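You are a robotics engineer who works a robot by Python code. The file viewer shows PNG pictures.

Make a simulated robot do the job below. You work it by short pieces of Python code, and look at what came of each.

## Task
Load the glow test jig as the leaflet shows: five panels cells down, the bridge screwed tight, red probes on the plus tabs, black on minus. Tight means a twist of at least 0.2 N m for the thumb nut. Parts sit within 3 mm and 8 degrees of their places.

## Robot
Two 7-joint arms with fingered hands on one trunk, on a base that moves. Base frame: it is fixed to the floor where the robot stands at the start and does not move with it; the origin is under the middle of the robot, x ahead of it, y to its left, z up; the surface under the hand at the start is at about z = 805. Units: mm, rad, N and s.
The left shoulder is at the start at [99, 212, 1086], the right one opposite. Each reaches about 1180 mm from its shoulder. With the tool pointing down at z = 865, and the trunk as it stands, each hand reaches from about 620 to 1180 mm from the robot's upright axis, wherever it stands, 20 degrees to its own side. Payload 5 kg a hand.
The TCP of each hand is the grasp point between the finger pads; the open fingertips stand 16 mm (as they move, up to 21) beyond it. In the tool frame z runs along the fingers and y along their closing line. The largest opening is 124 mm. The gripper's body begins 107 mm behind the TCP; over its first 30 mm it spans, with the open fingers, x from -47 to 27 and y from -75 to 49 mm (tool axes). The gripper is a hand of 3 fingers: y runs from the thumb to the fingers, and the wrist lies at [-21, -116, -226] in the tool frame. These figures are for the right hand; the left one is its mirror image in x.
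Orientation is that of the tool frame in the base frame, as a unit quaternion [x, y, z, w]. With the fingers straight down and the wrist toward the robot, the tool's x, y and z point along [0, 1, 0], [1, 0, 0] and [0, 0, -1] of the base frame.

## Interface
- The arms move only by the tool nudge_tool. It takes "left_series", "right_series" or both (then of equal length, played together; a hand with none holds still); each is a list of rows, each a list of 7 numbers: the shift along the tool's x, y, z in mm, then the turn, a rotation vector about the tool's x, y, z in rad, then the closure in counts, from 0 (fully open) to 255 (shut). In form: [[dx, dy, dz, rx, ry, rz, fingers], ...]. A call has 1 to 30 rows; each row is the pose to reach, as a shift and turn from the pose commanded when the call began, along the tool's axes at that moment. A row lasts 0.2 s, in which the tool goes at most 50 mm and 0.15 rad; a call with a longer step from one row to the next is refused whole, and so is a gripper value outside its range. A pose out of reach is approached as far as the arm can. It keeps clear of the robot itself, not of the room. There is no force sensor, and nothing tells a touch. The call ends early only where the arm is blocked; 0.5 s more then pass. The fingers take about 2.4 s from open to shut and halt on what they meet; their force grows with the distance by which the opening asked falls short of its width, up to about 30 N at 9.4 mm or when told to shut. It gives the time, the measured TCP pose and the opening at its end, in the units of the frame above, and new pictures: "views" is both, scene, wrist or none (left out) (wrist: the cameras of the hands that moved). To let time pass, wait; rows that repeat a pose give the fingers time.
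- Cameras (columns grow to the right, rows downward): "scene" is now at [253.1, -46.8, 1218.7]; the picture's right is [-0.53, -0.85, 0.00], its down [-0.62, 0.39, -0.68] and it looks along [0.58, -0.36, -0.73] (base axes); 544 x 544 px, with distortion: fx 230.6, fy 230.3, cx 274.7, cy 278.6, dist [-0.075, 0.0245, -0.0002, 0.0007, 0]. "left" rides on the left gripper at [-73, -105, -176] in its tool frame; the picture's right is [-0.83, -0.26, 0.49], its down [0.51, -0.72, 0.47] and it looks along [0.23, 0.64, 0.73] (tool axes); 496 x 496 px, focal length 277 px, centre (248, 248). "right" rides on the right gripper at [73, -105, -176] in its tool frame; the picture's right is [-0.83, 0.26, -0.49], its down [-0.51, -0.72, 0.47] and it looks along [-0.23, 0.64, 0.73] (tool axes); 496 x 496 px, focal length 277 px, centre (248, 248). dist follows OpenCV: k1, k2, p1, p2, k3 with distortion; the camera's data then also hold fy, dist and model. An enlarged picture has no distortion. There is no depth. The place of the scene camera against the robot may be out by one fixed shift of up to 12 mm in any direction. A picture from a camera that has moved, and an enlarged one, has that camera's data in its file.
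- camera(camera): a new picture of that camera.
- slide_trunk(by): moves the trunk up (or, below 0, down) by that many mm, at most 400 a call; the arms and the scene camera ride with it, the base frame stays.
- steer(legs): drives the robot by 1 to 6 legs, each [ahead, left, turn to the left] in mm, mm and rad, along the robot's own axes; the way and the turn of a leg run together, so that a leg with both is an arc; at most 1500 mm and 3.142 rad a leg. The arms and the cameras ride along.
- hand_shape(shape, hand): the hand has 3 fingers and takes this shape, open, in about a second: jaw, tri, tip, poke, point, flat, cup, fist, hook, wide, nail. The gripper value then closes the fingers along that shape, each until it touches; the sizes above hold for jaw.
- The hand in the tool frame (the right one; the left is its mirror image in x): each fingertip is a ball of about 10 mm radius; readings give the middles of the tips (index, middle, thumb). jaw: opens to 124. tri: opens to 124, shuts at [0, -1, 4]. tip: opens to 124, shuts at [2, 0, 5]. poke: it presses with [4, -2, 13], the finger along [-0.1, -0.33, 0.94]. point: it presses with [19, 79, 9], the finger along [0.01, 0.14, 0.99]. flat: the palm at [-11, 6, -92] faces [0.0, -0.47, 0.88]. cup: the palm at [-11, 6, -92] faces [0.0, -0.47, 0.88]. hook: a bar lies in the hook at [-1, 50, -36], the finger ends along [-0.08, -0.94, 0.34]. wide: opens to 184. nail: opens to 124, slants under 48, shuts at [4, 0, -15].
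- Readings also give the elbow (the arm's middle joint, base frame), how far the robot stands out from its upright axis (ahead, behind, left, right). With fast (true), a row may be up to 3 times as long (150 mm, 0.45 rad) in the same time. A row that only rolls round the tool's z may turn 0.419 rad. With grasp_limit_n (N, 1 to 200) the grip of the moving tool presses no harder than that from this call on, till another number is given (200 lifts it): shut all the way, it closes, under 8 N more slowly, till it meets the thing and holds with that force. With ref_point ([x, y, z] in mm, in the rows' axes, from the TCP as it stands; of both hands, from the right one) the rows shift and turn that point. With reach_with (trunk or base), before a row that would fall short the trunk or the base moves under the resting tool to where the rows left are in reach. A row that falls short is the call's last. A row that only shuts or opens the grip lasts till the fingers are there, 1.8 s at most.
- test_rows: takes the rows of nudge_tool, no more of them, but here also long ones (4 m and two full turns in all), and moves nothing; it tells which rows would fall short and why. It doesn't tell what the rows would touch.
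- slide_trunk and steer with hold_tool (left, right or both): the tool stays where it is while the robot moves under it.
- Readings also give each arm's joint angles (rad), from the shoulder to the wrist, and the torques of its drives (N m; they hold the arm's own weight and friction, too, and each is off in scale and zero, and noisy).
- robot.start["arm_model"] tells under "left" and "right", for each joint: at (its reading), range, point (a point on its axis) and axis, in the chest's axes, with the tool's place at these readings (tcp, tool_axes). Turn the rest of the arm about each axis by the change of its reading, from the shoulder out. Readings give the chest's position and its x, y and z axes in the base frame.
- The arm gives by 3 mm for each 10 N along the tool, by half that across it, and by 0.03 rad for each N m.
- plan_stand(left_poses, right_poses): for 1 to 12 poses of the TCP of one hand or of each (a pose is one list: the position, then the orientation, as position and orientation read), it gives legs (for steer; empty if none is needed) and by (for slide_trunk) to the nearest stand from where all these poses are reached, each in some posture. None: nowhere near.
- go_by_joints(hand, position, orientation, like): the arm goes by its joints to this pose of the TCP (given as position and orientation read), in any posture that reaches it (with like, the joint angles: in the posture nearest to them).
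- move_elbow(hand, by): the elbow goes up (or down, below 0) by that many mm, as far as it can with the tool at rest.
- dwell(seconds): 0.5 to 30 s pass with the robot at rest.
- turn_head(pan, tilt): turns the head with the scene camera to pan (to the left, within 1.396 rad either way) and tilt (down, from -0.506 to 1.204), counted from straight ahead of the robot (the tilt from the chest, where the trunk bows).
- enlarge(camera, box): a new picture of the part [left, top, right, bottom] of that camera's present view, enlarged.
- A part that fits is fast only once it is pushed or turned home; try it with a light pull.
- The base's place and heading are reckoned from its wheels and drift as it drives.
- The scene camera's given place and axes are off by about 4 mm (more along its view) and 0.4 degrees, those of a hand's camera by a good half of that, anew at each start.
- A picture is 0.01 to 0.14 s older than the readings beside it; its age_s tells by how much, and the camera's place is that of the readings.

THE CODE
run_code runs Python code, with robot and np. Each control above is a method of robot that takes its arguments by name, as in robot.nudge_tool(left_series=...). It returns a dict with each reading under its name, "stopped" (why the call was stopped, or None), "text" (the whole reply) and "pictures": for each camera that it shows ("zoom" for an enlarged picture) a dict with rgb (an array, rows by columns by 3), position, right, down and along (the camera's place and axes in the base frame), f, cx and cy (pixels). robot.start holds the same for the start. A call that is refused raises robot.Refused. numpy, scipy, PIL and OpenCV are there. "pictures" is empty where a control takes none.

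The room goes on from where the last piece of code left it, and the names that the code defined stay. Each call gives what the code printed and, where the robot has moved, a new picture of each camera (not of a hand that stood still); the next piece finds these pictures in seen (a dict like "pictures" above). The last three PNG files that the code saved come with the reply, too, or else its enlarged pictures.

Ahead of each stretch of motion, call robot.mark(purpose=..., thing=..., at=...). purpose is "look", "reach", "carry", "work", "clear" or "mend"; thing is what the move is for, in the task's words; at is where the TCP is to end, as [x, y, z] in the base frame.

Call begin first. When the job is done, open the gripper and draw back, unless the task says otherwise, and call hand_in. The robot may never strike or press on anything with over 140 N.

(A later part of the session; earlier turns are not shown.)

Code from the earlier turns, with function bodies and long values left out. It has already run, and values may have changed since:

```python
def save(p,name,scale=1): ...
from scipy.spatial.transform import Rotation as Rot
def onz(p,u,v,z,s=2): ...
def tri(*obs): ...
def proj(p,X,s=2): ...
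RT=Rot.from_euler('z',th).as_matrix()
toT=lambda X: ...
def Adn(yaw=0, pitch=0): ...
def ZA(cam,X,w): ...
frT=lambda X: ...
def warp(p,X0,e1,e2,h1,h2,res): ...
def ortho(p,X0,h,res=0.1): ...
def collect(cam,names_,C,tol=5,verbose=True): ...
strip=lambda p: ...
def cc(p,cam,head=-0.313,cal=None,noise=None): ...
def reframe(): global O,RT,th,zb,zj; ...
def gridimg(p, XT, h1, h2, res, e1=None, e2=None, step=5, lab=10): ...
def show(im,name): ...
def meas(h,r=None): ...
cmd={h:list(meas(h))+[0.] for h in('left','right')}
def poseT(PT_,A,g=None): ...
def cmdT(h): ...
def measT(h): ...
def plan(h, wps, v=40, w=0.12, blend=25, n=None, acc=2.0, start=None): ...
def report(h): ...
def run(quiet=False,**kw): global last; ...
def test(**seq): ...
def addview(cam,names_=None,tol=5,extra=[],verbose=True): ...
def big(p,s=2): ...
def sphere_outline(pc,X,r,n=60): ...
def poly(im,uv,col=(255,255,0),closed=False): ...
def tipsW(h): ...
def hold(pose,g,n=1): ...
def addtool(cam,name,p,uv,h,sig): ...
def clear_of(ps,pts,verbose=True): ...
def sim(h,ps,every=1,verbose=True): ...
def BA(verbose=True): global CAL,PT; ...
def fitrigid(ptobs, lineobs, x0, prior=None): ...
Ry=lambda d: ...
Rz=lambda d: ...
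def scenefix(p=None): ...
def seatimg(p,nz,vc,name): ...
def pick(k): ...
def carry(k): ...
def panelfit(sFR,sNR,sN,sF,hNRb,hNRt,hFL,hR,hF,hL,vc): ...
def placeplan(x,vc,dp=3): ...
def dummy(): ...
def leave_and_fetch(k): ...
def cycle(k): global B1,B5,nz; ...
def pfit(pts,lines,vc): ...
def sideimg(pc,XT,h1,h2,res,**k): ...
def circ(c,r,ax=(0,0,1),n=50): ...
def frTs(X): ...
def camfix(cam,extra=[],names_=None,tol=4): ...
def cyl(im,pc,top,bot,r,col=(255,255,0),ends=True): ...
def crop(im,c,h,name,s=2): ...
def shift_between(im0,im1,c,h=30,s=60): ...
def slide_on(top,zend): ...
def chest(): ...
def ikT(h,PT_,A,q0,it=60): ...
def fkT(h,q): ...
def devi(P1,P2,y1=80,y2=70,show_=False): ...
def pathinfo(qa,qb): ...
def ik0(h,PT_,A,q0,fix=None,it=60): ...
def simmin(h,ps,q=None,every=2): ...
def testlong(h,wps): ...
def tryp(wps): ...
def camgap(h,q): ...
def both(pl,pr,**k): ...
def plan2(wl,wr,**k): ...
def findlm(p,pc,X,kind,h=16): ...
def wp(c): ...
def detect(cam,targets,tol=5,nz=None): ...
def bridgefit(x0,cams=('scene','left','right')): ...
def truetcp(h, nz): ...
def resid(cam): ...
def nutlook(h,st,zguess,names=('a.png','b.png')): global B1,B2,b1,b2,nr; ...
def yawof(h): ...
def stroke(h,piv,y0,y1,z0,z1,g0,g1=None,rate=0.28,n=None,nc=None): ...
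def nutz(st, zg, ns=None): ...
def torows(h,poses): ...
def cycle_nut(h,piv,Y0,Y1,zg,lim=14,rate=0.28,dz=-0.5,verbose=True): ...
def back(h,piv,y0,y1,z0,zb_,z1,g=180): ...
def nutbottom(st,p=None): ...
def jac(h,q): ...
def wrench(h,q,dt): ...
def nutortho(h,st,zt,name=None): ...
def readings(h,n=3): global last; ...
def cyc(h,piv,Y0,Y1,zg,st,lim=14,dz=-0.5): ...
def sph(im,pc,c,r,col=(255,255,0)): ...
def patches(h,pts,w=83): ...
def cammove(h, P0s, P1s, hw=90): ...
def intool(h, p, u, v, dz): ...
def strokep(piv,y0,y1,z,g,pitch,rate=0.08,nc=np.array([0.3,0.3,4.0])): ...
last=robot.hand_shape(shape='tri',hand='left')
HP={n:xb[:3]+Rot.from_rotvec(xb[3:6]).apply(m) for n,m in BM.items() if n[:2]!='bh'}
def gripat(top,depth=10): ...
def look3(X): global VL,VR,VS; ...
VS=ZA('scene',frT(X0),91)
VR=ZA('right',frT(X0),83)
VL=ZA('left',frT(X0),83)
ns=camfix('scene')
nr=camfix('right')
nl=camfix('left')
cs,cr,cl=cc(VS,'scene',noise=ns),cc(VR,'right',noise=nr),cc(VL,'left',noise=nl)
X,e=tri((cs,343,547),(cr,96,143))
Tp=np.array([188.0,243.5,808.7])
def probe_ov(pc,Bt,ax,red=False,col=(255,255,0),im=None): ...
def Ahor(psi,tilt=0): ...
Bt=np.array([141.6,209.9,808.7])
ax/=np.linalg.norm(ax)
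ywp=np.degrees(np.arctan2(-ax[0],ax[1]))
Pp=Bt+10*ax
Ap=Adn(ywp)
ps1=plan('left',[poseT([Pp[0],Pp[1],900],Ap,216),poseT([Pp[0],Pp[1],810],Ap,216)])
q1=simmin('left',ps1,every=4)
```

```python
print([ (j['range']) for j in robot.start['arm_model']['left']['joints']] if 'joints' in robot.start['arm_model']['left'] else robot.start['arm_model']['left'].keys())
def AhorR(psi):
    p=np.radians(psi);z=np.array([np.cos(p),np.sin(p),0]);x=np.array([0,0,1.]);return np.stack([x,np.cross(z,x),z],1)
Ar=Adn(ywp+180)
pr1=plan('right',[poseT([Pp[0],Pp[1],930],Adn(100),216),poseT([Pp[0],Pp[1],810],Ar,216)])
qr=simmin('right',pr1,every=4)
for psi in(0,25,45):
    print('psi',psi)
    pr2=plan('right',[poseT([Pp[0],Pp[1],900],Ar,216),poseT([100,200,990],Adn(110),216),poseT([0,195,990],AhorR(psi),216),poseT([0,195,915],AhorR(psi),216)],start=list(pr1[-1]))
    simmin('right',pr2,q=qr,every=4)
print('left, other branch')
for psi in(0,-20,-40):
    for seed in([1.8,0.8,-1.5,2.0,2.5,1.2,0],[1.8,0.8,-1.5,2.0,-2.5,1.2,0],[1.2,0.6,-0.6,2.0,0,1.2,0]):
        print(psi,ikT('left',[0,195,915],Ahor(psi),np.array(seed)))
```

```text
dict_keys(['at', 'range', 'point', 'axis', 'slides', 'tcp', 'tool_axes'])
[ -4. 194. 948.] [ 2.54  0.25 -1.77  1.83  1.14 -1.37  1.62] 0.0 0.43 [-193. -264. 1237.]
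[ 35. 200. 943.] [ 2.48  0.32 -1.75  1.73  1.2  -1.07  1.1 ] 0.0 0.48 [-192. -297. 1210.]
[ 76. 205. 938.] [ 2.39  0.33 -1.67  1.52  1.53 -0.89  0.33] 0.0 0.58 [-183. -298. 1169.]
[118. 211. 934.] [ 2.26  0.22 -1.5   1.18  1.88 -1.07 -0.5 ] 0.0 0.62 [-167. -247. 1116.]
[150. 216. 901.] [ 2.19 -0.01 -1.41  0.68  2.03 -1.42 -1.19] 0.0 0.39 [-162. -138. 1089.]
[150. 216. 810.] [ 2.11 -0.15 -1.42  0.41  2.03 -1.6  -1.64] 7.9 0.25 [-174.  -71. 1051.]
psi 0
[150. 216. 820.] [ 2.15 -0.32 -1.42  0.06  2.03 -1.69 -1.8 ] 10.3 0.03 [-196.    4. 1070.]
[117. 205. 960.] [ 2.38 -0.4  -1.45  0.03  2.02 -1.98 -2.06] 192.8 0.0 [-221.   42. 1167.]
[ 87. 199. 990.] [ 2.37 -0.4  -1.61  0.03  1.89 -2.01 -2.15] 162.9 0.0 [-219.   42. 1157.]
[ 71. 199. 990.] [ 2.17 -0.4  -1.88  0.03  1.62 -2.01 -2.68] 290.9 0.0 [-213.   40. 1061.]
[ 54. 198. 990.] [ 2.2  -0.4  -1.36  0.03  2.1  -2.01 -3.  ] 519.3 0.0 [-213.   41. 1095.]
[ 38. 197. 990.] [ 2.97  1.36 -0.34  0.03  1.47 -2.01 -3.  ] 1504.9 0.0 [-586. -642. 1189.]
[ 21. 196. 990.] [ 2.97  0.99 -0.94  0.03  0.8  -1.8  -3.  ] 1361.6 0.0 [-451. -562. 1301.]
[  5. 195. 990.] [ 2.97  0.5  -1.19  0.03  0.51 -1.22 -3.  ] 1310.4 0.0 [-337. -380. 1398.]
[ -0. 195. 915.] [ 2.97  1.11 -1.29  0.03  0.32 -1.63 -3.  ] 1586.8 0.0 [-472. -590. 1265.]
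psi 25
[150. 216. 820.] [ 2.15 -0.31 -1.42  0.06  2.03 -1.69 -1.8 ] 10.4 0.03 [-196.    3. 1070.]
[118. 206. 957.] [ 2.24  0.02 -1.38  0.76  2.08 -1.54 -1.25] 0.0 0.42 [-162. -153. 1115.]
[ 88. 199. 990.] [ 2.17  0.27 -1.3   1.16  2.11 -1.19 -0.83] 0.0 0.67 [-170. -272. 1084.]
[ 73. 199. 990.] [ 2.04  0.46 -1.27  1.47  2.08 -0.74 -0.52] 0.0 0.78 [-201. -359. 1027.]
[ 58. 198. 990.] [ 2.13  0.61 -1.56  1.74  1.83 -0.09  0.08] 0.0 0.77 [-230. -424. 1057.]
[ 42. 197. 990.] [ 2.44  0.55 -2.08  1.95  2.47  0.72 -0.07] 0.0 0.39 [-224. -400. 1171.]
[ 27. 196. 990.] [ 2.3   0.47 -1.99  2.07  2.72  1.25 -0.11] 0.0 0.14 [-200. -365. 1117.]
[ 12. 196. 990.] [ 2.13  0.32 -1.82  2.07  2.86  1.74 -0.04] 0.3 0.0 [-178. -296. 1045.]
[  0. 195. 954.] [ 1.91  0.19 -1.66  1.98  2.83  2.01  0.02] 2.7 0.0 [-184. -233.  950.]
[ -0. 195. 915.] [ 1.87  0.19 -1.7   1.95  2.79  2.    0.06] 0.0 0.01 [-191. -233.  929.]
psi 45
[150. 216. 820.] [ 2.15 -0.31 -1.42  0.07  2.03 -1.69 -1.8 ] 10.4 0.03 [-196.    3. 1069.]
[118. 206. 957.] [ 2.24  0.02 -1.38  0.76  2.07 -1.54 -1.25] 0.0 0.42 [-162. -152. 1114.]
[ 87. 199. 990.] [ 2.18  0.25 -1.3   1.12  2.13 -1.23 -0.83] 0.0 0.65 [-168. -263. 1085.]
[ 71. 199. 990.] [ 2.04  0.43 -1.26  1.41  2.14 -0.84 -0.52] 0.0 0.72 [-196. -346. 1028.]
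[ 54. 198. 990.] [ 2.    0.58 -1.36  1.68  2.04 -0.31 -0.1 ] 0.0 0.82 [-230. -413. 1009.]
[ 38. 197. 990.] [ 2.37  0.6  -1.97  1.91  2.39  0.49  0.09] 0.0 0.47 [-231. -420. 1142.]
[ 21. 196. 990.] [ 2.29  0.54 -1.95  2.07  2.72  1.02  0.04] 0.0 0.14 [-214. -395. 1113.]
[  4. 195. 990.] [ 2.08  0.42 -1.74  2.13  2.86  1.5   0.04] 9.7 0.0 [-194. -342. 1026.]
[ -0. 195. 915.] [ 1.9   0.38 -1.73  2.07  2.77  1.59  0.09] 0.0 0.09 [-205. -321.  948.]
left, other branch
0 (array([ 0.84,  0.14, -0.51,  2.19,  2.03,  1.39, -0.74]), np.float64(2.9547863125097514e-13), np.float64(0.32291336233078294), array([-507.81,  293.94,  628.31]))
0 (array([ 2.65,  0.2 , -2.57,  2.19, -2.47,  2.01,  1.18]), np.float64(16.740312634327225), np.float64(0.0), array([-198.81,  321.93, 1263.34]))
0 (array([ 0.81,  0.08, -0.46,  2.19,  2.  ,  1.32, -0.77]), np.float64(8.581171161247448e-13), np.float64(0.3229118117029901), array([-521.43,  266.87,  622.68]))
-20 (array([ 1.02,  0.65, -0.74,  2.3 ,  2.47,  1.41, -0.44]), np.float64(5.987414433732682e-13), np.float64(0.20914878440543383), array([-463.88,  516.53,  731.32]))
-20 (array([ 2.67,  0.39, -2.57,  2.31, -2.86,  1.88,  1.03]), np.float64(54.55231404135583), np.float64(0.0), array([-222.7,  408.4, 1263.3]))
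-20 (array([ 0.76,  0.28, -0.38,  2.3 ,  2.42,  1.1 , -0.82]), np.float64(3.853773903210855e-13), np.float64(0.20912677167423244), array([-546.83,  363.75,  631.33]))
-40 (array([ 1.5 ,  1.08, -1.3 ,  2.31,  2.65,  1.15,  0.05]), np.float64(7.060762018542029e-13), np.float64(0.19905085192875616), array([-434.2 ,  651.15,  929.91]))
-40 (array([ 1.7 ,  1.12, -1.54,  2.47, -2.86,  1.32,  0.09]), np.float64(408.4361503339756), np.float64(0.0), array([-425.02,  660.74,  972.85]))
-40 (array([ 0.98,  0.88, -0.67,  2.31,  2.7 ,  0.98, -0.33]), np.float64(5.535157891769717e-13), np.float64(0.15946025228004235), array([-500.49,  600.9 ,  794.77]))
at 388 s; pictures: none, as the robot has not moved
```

```python
print(robot.start['arm_model']['left']['range'])
def lastq(h,ps,q):
    worst=9;prev=None;emax=0
    for (P,A,g) in ps:
        for s in ([1] if prev is None else [0.25,0.5,0.75,1]):
            Pi=P if prev is None else prev[0]+(P-prev[0])*s
            Ai=A if prev is None else Rot.from_rotvec(Rot.from_matrix(A@prev[1].T).as_rotvec()*s).as_matrix()@prev[1]
            q,e,m=ik0(h,toT(Pi),RT.T@Ai,q,it=6)
        prev=(P,A);worst=min(worst,m);emax=max(emax,e)
    return q,worst,emax
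for hn in('b1','b2','b3','b4'):
    for psi in(-20,-40,-55):
        H=HP[hn];ps2=plan('left',[poseT([Pp[0],Pp[1],900],Ap,216),poseT([100,200,980],Adn(-45),216),poseT([H[0],H[1],980],Ahor(psi),216),poseT([H[0],H[1],920],Ahor(psi),216)],start=list(ps1[-1]))
        q,w,e=lastq('left',ps2,q1);print(hn,psi,q.round(2),round(w,2),round(e,1),fkT('left',q)[2].round(),camgap('left',q))
```

```text
[[-1.15192, 2.96706], [-0.40143, 2.56563], [-2.56563, 2.56563], [0.03491, 2.51327], [-2.86234, 2.86234], [-2.00713, 2.00713], [-3.00197, 3.00197]]
b1 -20 [ 1.42  0.85 -1.21  2.31 -0.54 -1.63  3.  ] 0.0 3.4 [-387.  584.  857.] (-31, 102)
b1 -40 [ 1.2   1.01 -0.94  2.32 -0.46 -1.08  3.  ] 0.0 4.8 [-467.  635.  864.] (-52, 94)
b1 -55 [ 1.09  1.08 -0.78  2.26 -0.38 -0.65  3.  ] 0.0 1.1 [-504.  657.  879.] (-57, 90)
b2 -20 [ 1.58  0.65 -1.39  2.25 -0.55 -1.82  3.  ] 0.0 1.1 [-307.  506.  857.] (-22, 105)
b2 -40 [ 1.44  0.84 -1.23  2.3  -0.49 -1.3   3.  ] 0.0 1.0 [-378.  578.  858.] (-45, 97)
b2 -55 [ 1.27  0.91 -0.99  2.27 -0.39 -0.85  2.93] 0.07 0.0 [-432.  607.  847.] (-61, 88)
b3 -20 [ 1.63  0.43 -1.45  2.13 -0.57 -1.92  2.97] 0.03 0.0 [-259.  413.  847.] (-19, 105)
b3 -40 [ 1.51  0.62 -1.31  2.23 -0.52 -1.44  2.95] 0.05 0.0 [-316.  494.  833.] (-45, 97)
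b3 -55 [ 1.36  0.71 -1.11  2.23 -0.42 -1.01  2.86] 0.14 0.0 [-369.  534.  813.] (-64, 86)
b4 -20 [ 1.65  0.22 -1.48  1.98 -0.58 -1.98  2.96] 0.01 0.0 [-232.  317.  843.] (-16, 106)
b4 -40 [ 1.55  0.4  -1.37  2.11 -0.55 -1.54  2.92] 0.08 0.0 [-272.  401.  819.] (-43, 98)
b4 -55 [ 1.43  0.51 -1.21  2.15 -0.46 -1.13  2.83] 0.17 0.0 [-317.  449.  795.] (-64, 86)
at 388 s; pictures: none, as the robot has not moved
```

```python
Pp=Bt+9*ax
robot.mark(purpose='mend',thing='dropped black probe',at=list(frT([Pp[0],Pp[1],835])))
last=robot.hand_shape(shape='nail',hand='left');cmd['left'][2]=0;print(last['left_fingertips'])
wr=plan('right',[poseT([0,150,965],Adn(8),230)+(25,),poseT([40,-170,975],Adn(70),200)],v=40,w=0.13)
pl=cmd['left'];wl=[(pl[0],pl[1],min(216,23*(i+1))) for i in range(5)]
hov=np.array([Pp[0],Pp[1],838])-Ap@[-3,0,0]
wl+=plan('left',[poseT([hov[0]-10,hov[1]+15,925],Ap,216)+(32,),poseT(hov+[0,0,20],Ap,216)+(22,),poseT(hov,Ap,216)+(10,)],start=list(wl[-1]))
n=max(len(wl),len(wr));wl+=[wl[-1]]*(n-len(wl));wr+=[wr[-1]]*(n-len(wr));r=test(left=wl,right=wr)
for a,b in zip(wl,wr): print(toT(a[0]).round(),round(a[2]),toT(b[0]).round())
```

```text
[[-1.5, 71.0, 3.0], [12.7, -3.8, -51.4], [-0.6, -70.5, 2.2]]
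every row is in reach
left fingertips at the last pose, as now bent (base frame): [[816.0, -237.0, 835.0], [806.0, -161.0, 889.0], [772.0, -101.0, 836.0]]
right fingertips at the last pose, as now bent (base frame): [[565.0, -493.0, 971.0], [585.0, -505.0, 971.0], [569.0, -505.0, 973.0]]
[  0. 440. 965.] 23 [ -5. 188. 950.]
[  0. 440. 965.] 46 [ -3. 173. 956.]
[  0. 440. 965.] 69 [  0. 148. 963.]
[  0. 440. 965.] 92 [  4. 117. 966.]
[  0. 440. 965.] 115 [  9.  81. 967.]
[  4. 434. 964.] 118 [ 13.  44. 968.]
[ 16. 417. 961.] 126 [ 18.   8. 969.]
[ 33. 392. 956.] 138 [ 22. -28. 971.]
[ 49. 367. 951.] 150 [ 27. -64. 972.]
[ 66. 343. 946.] 162 [  31. -100.  973.]
[ 83. 318. 942.] 174 [  36. -136.  974.]
[100. 293. 937.] 186 [  39. -161.  975.]
[116. 269. 932.] 198 [  40. -170.  975.]
[132. 246. 926.] 209 [  40. -170.  975.]
[142. 231. 913.] 215 [  40. -170.  975.]
[146. 225. 895.] 216 [  40. -170.  975.]
[149. 221. 875.] 216 [  40. -170.  975.]
[151. 218. 858.] 216 [  40. -170.  975.]
[151. 217. 847.] 216 [  40. -170.  975.]
[151. 217. 840.] 216 [  40. -170.  975.]
[151. 217. 838.] 216 [  40. -170.  975.]
at 389 s; pictures: scene, left
```

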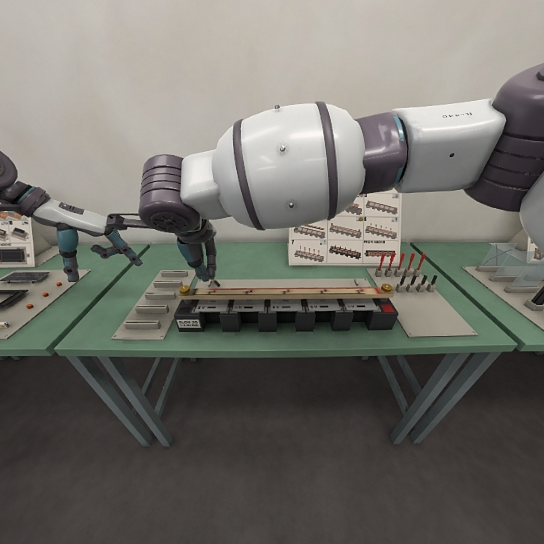

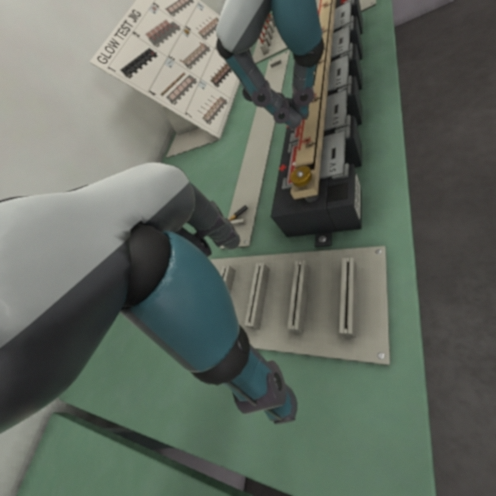

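```python
run(left=wl,right=wr,grasp_limit_n=5);print(last['left_fingertips'],last['right_fingertips'])
look3(Pp+[0,0,15]);save(VS,'a.png',2);save(VR,'b.png',2);VL=ZA('left',frT(Pp+[0,0,15]),110);save(VL,'c.png',2)
```

```text
left at [151.41 216.43 838.6 ] err [ 0.1  -0.51  0.6 ] rot err mrad [ 5.36  2.71 -1.7 ] gap 20.0 g 216 q [ 2.35  0.76 -1.86  1.42  1.96 -0.81 -0.43]
right at [  39.62 -169.82  975.2 ] err [-0.38  0.18  0.2 ] rot err mrad [-0.04 -2.   -1.05] gap 25.6 g 200 q [ 2.37  0.95 -1.57  1.65  2.01 -1.14 -0.56]
[[-5.1, 20.5, -15.0], [12.8, -4.9, -57.2], [-3.6, -21.0, -15.7]] [[13.3, 23.5, 4.8], [-12.0, 22.2, 4.7], [0.5, -23.5, 3.3]]
at 394 s; pictures: scene, right, left, a.png, b.png, c.png
```

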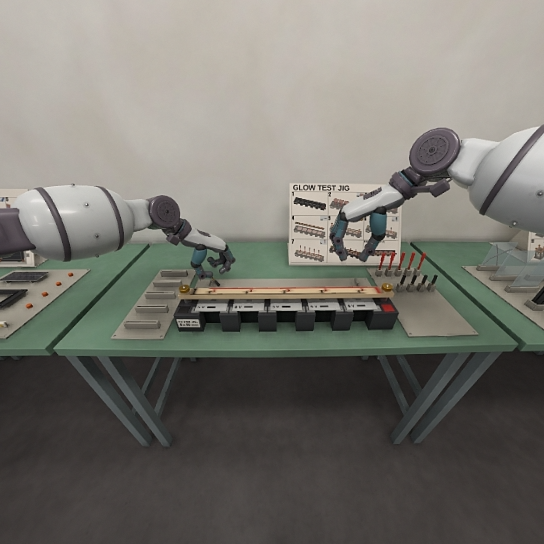

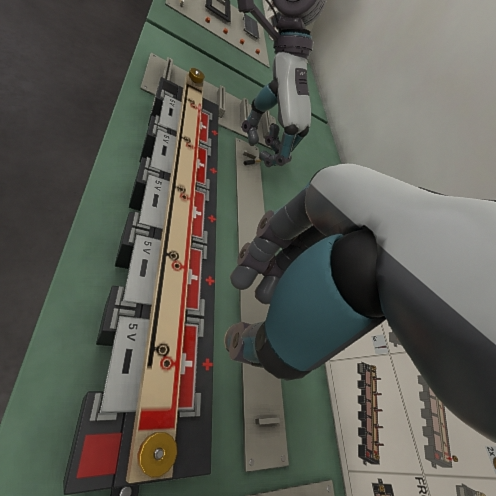

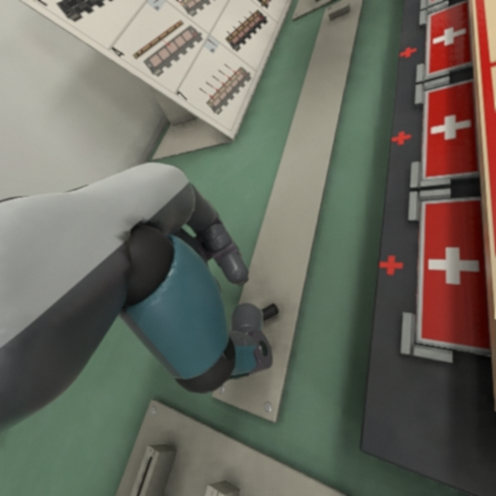

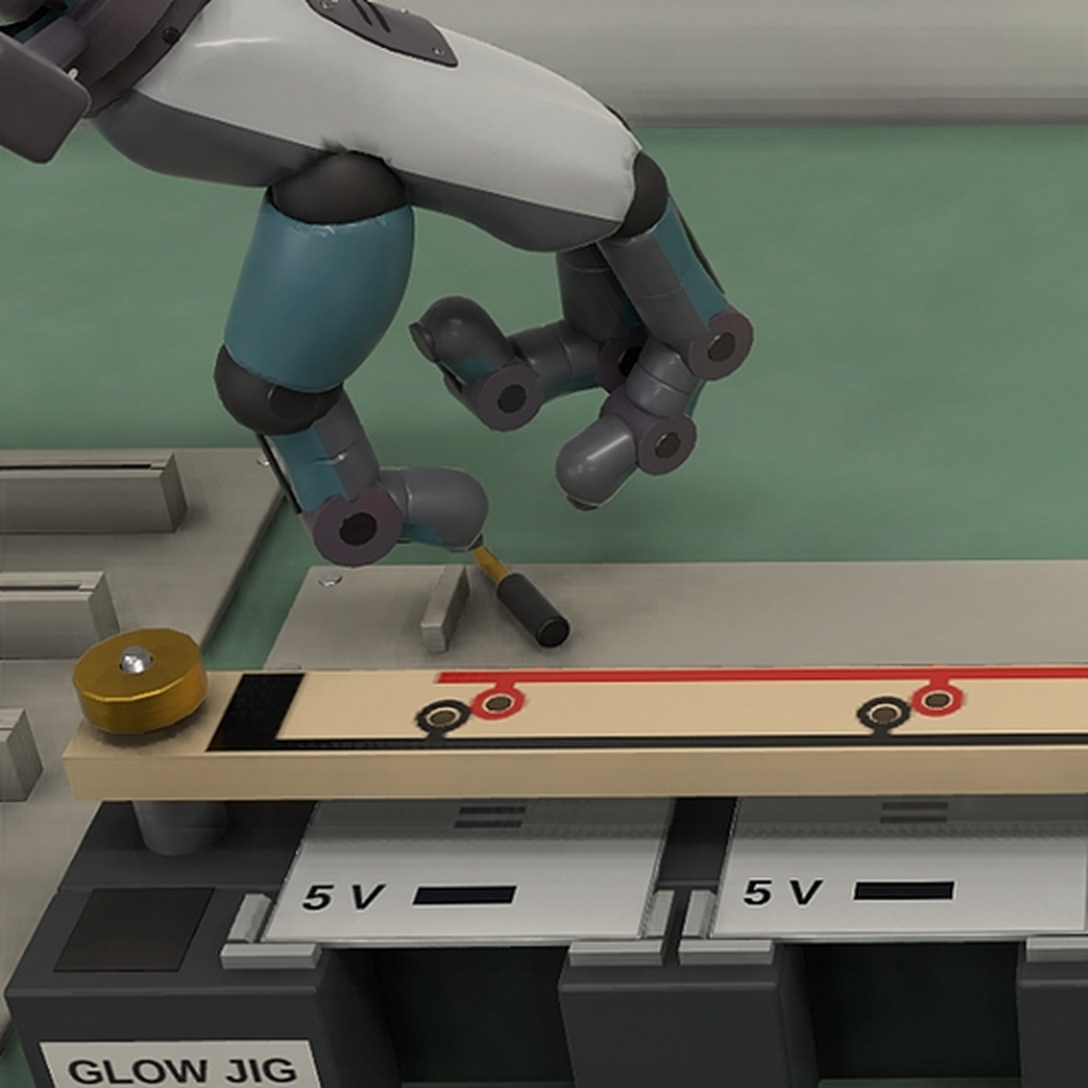

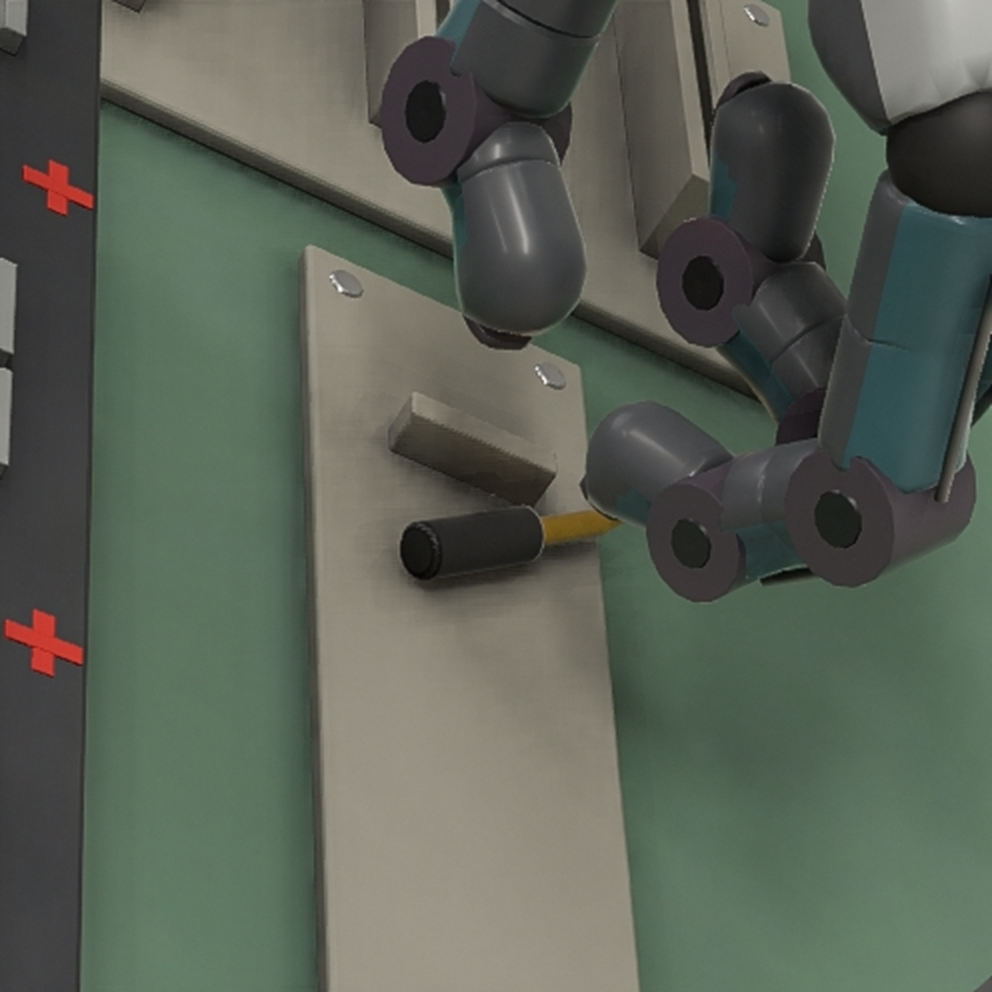

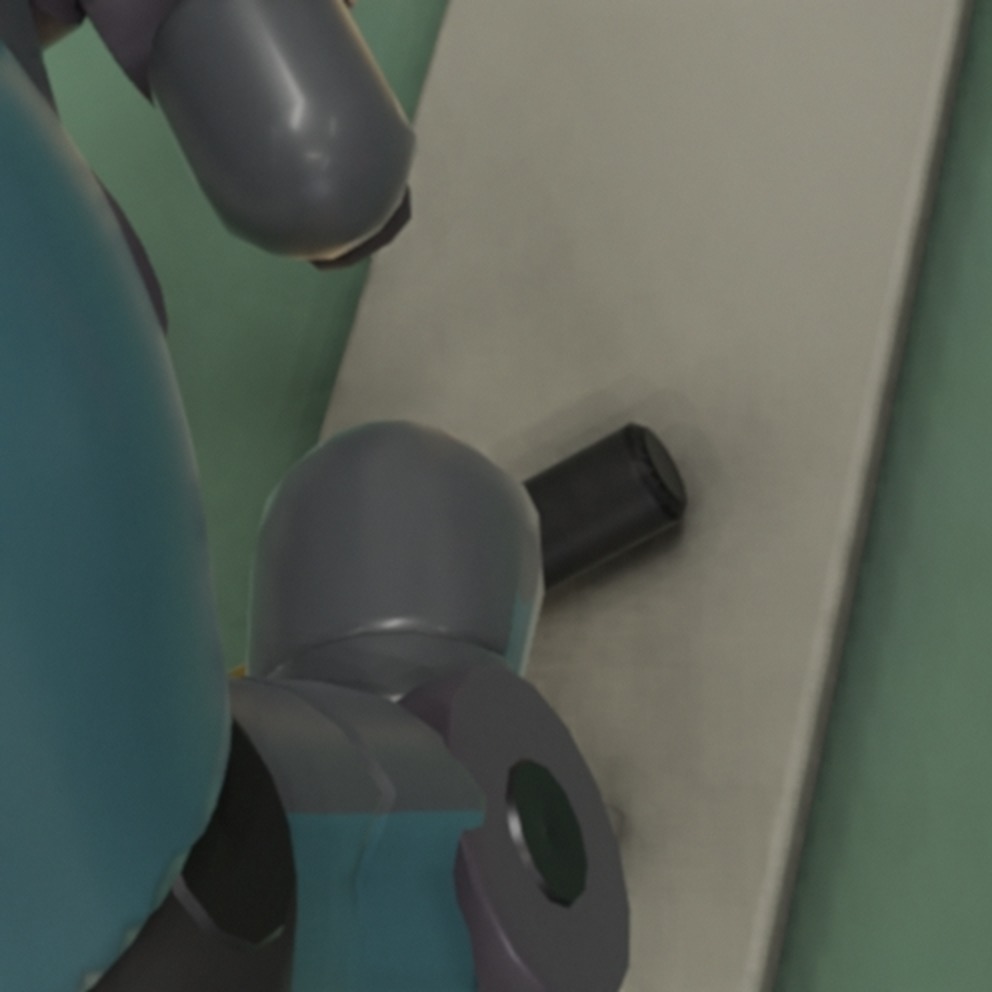

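```python
ns=camfix('scene');nr=camfix('right');nl=camfix('left')
cs,cr,cl=cc(VS,'scene',noise=ns),cc(VR,'right',noise=nr),cc(VL,'left',noise=nl)
Pc,Ac=cmdT('left')
for nm,ob in(('thumb IP',((cs,358,529),(cr,425,110),(cl,547,832))),('index DIP',((cs,668,444),(cr,691,544))),('mid DIP',((cs,511,399),(cr,702,283))),('thumb nail',((cs,480,541),(cr,505,346))),('butt',((cs,552,632),(cr,419,550),(cl,662,468)))):
    X,e=tri(*ob);print(nm,toT(X),Ac.T@(toT(X)-Pc),e)
print('true tcp',truetcp('left',nl),Pc)
for pc,nm,h in((cs,'a.png',240),(cr,'b.png',300)):
    im=probe_ov(pc,Bt,ax)
    for t in last['left_fingertips']: sph(im,pc,Pc+Ac@np.array(t),10,(0,255,255))
    crop(im,proj(pc,frT(Pp+[0,0,28])),h,nm,s=480/h)
```

```text
scene 6 lm; nz [-0.12  0.09 -0.14 -0.35 -0.36 -0.02] max res 0.6
right 11 lm; nz [-0.03 -0.24 -0.14  0.82  0.    1.11] max res 2.4
left 3 lm; nz [ 0.88  0.57 -1.81  0.33  0.94  0.  ] max res 3.6
thumb IP [115.34 247.99 861.81] [-10.91 -46.25 -23.81] [0.1  0.08 0.03]
index DIP [164.58 176.72 855.96] [-12.86  40.35 -17.96] [0.14 0.14]
mid DIP [158.13 215.52 874.66] [  4.68   5.15 -36.66] [0. 0.]
thumb nail [140.06 225.34 842.07] [ -4.18 -13.41  -4.07] [0.85 0.85]
butt [141.51 210.36 809.58] [-11.8   -0.43  28.42] [0.24 0.22 0.26]
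true tcp [149.51 217.26 839.16] [151.32 216.94 838.  ]
a.png origin 286 296 scale 2.0
b.png origin 233 133 scale 1.6
at 394 s; pictures: a.png, b.png
```

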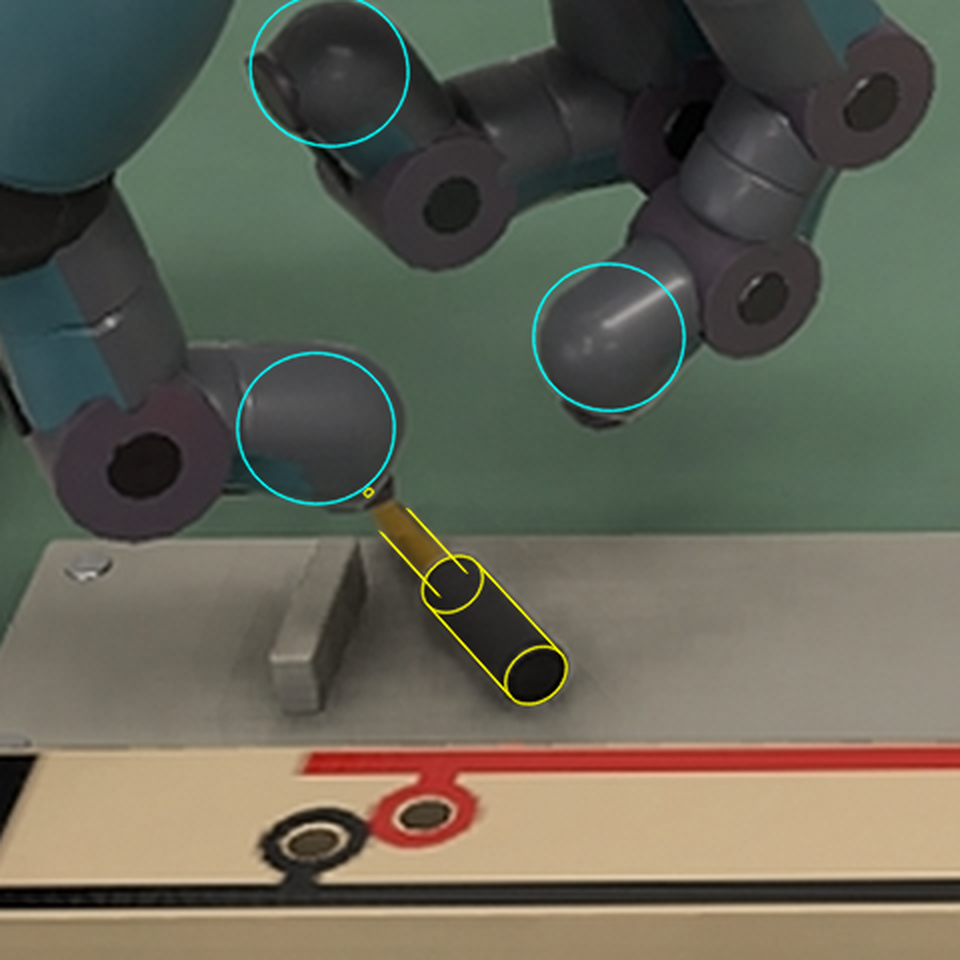

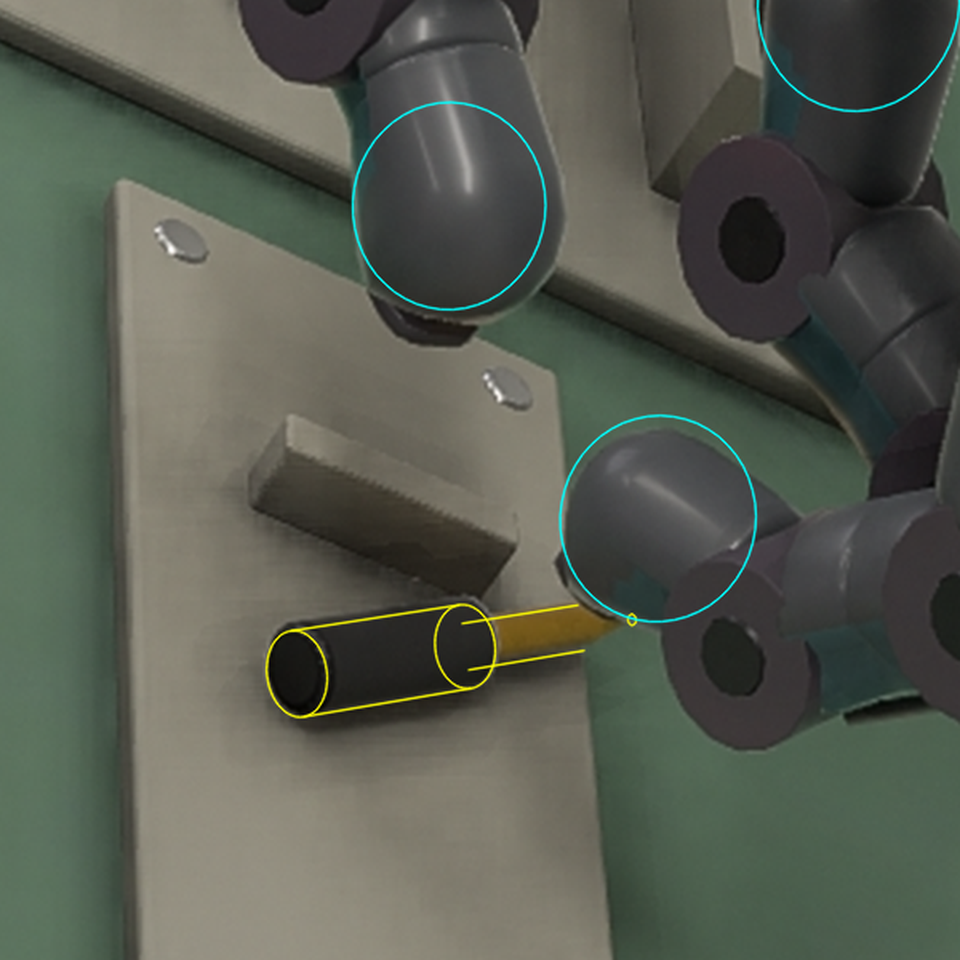

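```python
bt=intool('left',VL,662,468,29.3);print('butt in tool by the left camera',bt)
corrT=Ac@(np.r_[bt[:2],0]-np.array([-11.8,-0.43,0]))*0.5;print(corrT)
Ap2=Adn(ywp+7);Pq=Bt+7.5*ax;P=Pq-Ap2@[-4.3,-2,0]+corrT;P[2]=801.6;print(P)
ps=plan('left',[poseT([P[0],P[1],822],Ap2,216)+(10,),poseT([P[0],P[1],807],Ap2,216)+(8,),poseT(P,Ap2,216)+(3,)])
t0=np.array(last['left_joint torques'])
run(left=ps,grasp_limit_n=5);print(last['left_fingertips'],np.array(last['left_joint torques'])-t0)
look3(Pp+[0,0,10]);
for p,nm,h in((VS,'a.png',200),(VR,'b.png',300)):
    crop(big(p),proj(cc(p,'scene' if p is VS else 'right'),frT(Pp+[0,0,8])),h,nm,s=480/h)
save(VL,'c.png',2)
```

```text
butt in tool by the left camera [-10.87   0.87  29.3 ]
[ 0.76 -0.25  0.  ]
[152.94 215.51 801.6 ]
left at [152.66 215.15 803.7 ] err [-0.28 -0.36  2.1 ] rot err mrad [-1.01  1.73 -3.79] gap 20.0 g 216 q [ 2.34  0.76 -1.93  1.46  1.85 -0.7  -0.24]
[[-5.1, 20.5, -15.0], [12.8, -4.9, -57.2], [-3.3, -20.2, -17.4]] [-2.26 -0.84 -0.81 -1.04 -0.54  0.37 -0.03]
a.png origin 337 381 scale 2.4
b.png origin 188 201 scale 1.6
at 396 s; pictures: scene, left, a.png, b.png, c.png
```

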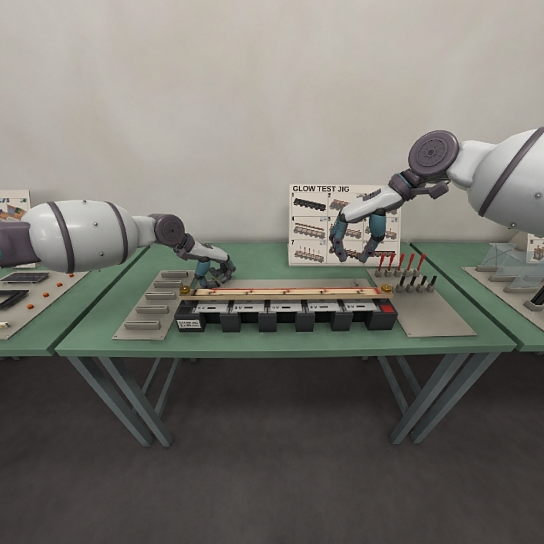

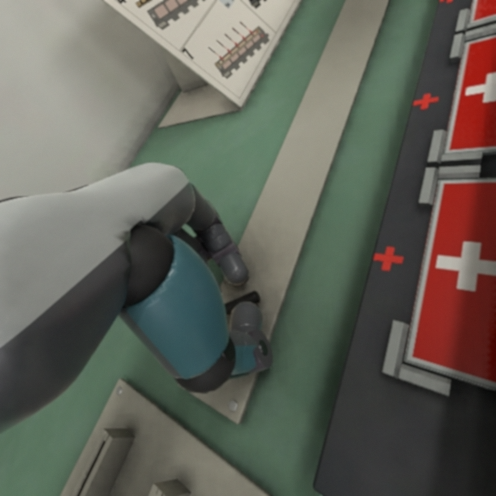

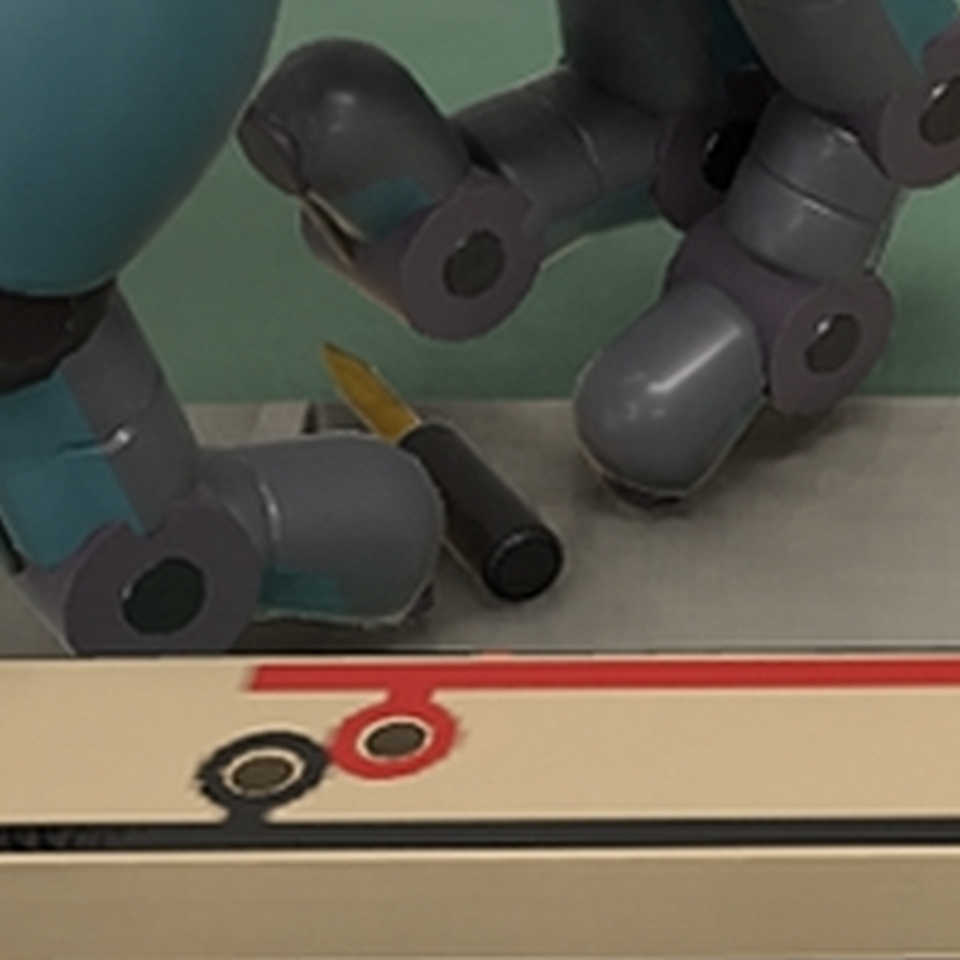

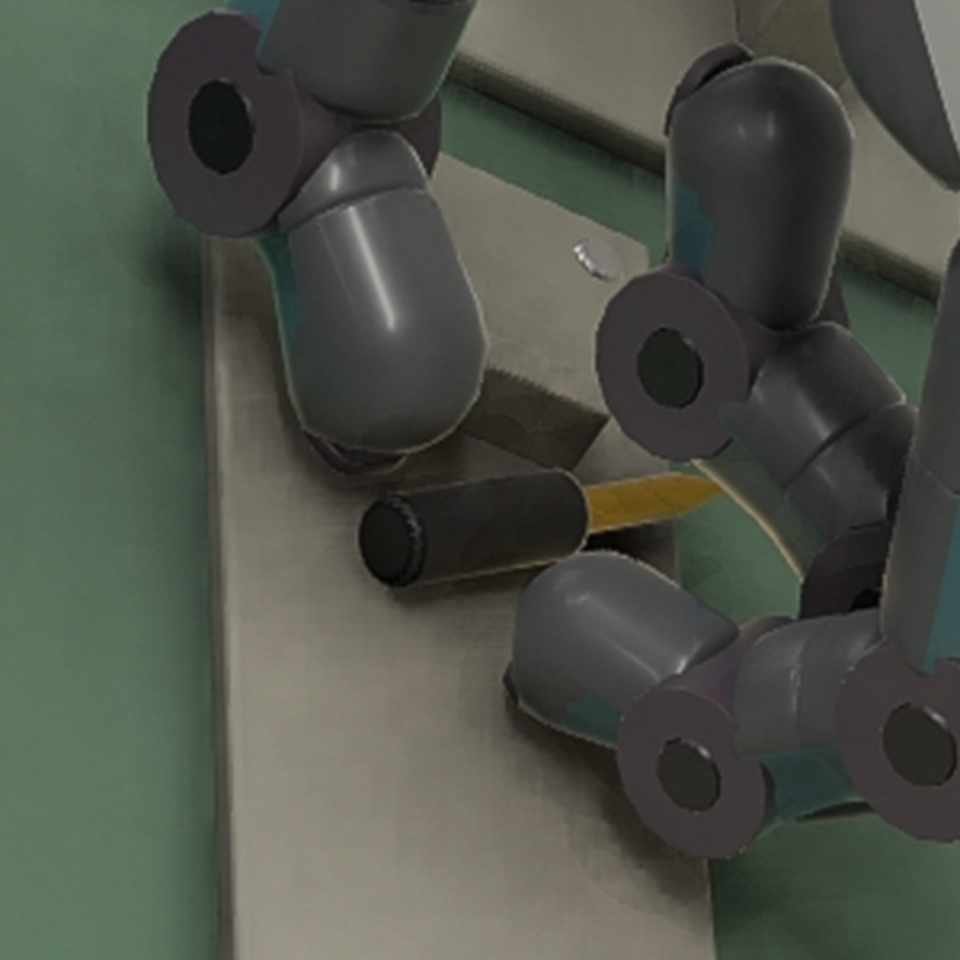

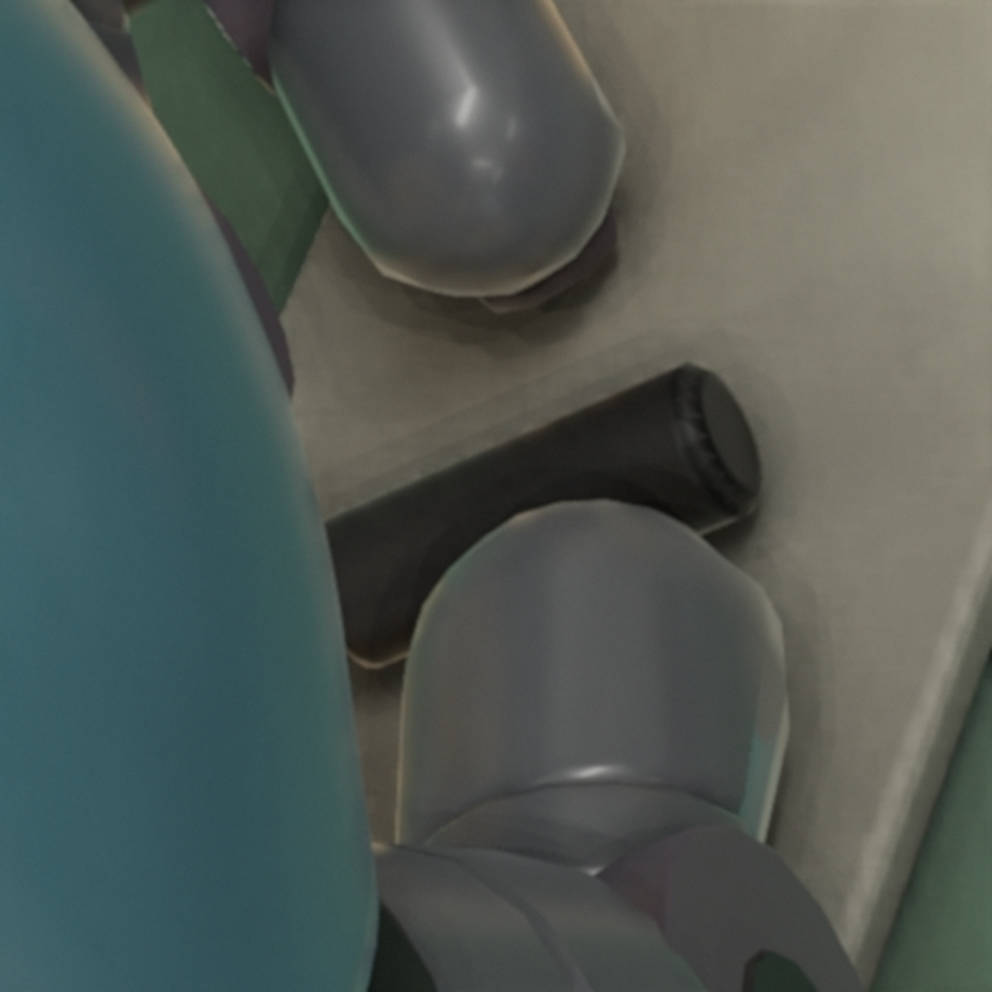

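```python
run(left=hold(cmd['left'],255,2),grasp_limit_n=5);print(last['left_fingertips'],np.array(last['left_joint torques'])-t0)
def shots(X):
    look3(X)
    for p,nm,h in((VS,'a.png',200),(VR,'b.png',300)):
        crop(big(p),proj(cc(p,'scene' if p is VS else 'right'),frT(X)),h,nm,s=480/h)
    save(VL,'c.png',2)
shots(Pp+[0,0,8])
```

```text
left at [153.01 215.37 803.5 ] err [ 0.07 -0.15  1.9 ] rot err mrad [-1.01  1.73 -3.79] gap 4.1 g 255 q [ 2.34  0.76 -1.93  1.46  1.85 -0.7  -0.24]
[[-5.7, 10.2, -14.3], [12.3, -4.8, -64.3], [-3.4, -15.5, -17.5]] [-0.35  1.23 -0.57 -1.83 -0.1   0.11  0.17]
a.png origin 338 370 scale 2.4
b.png origin 199 189 scale 1.6
at 397 s; pictures: scene, left, a.png, b.png, c.png
```

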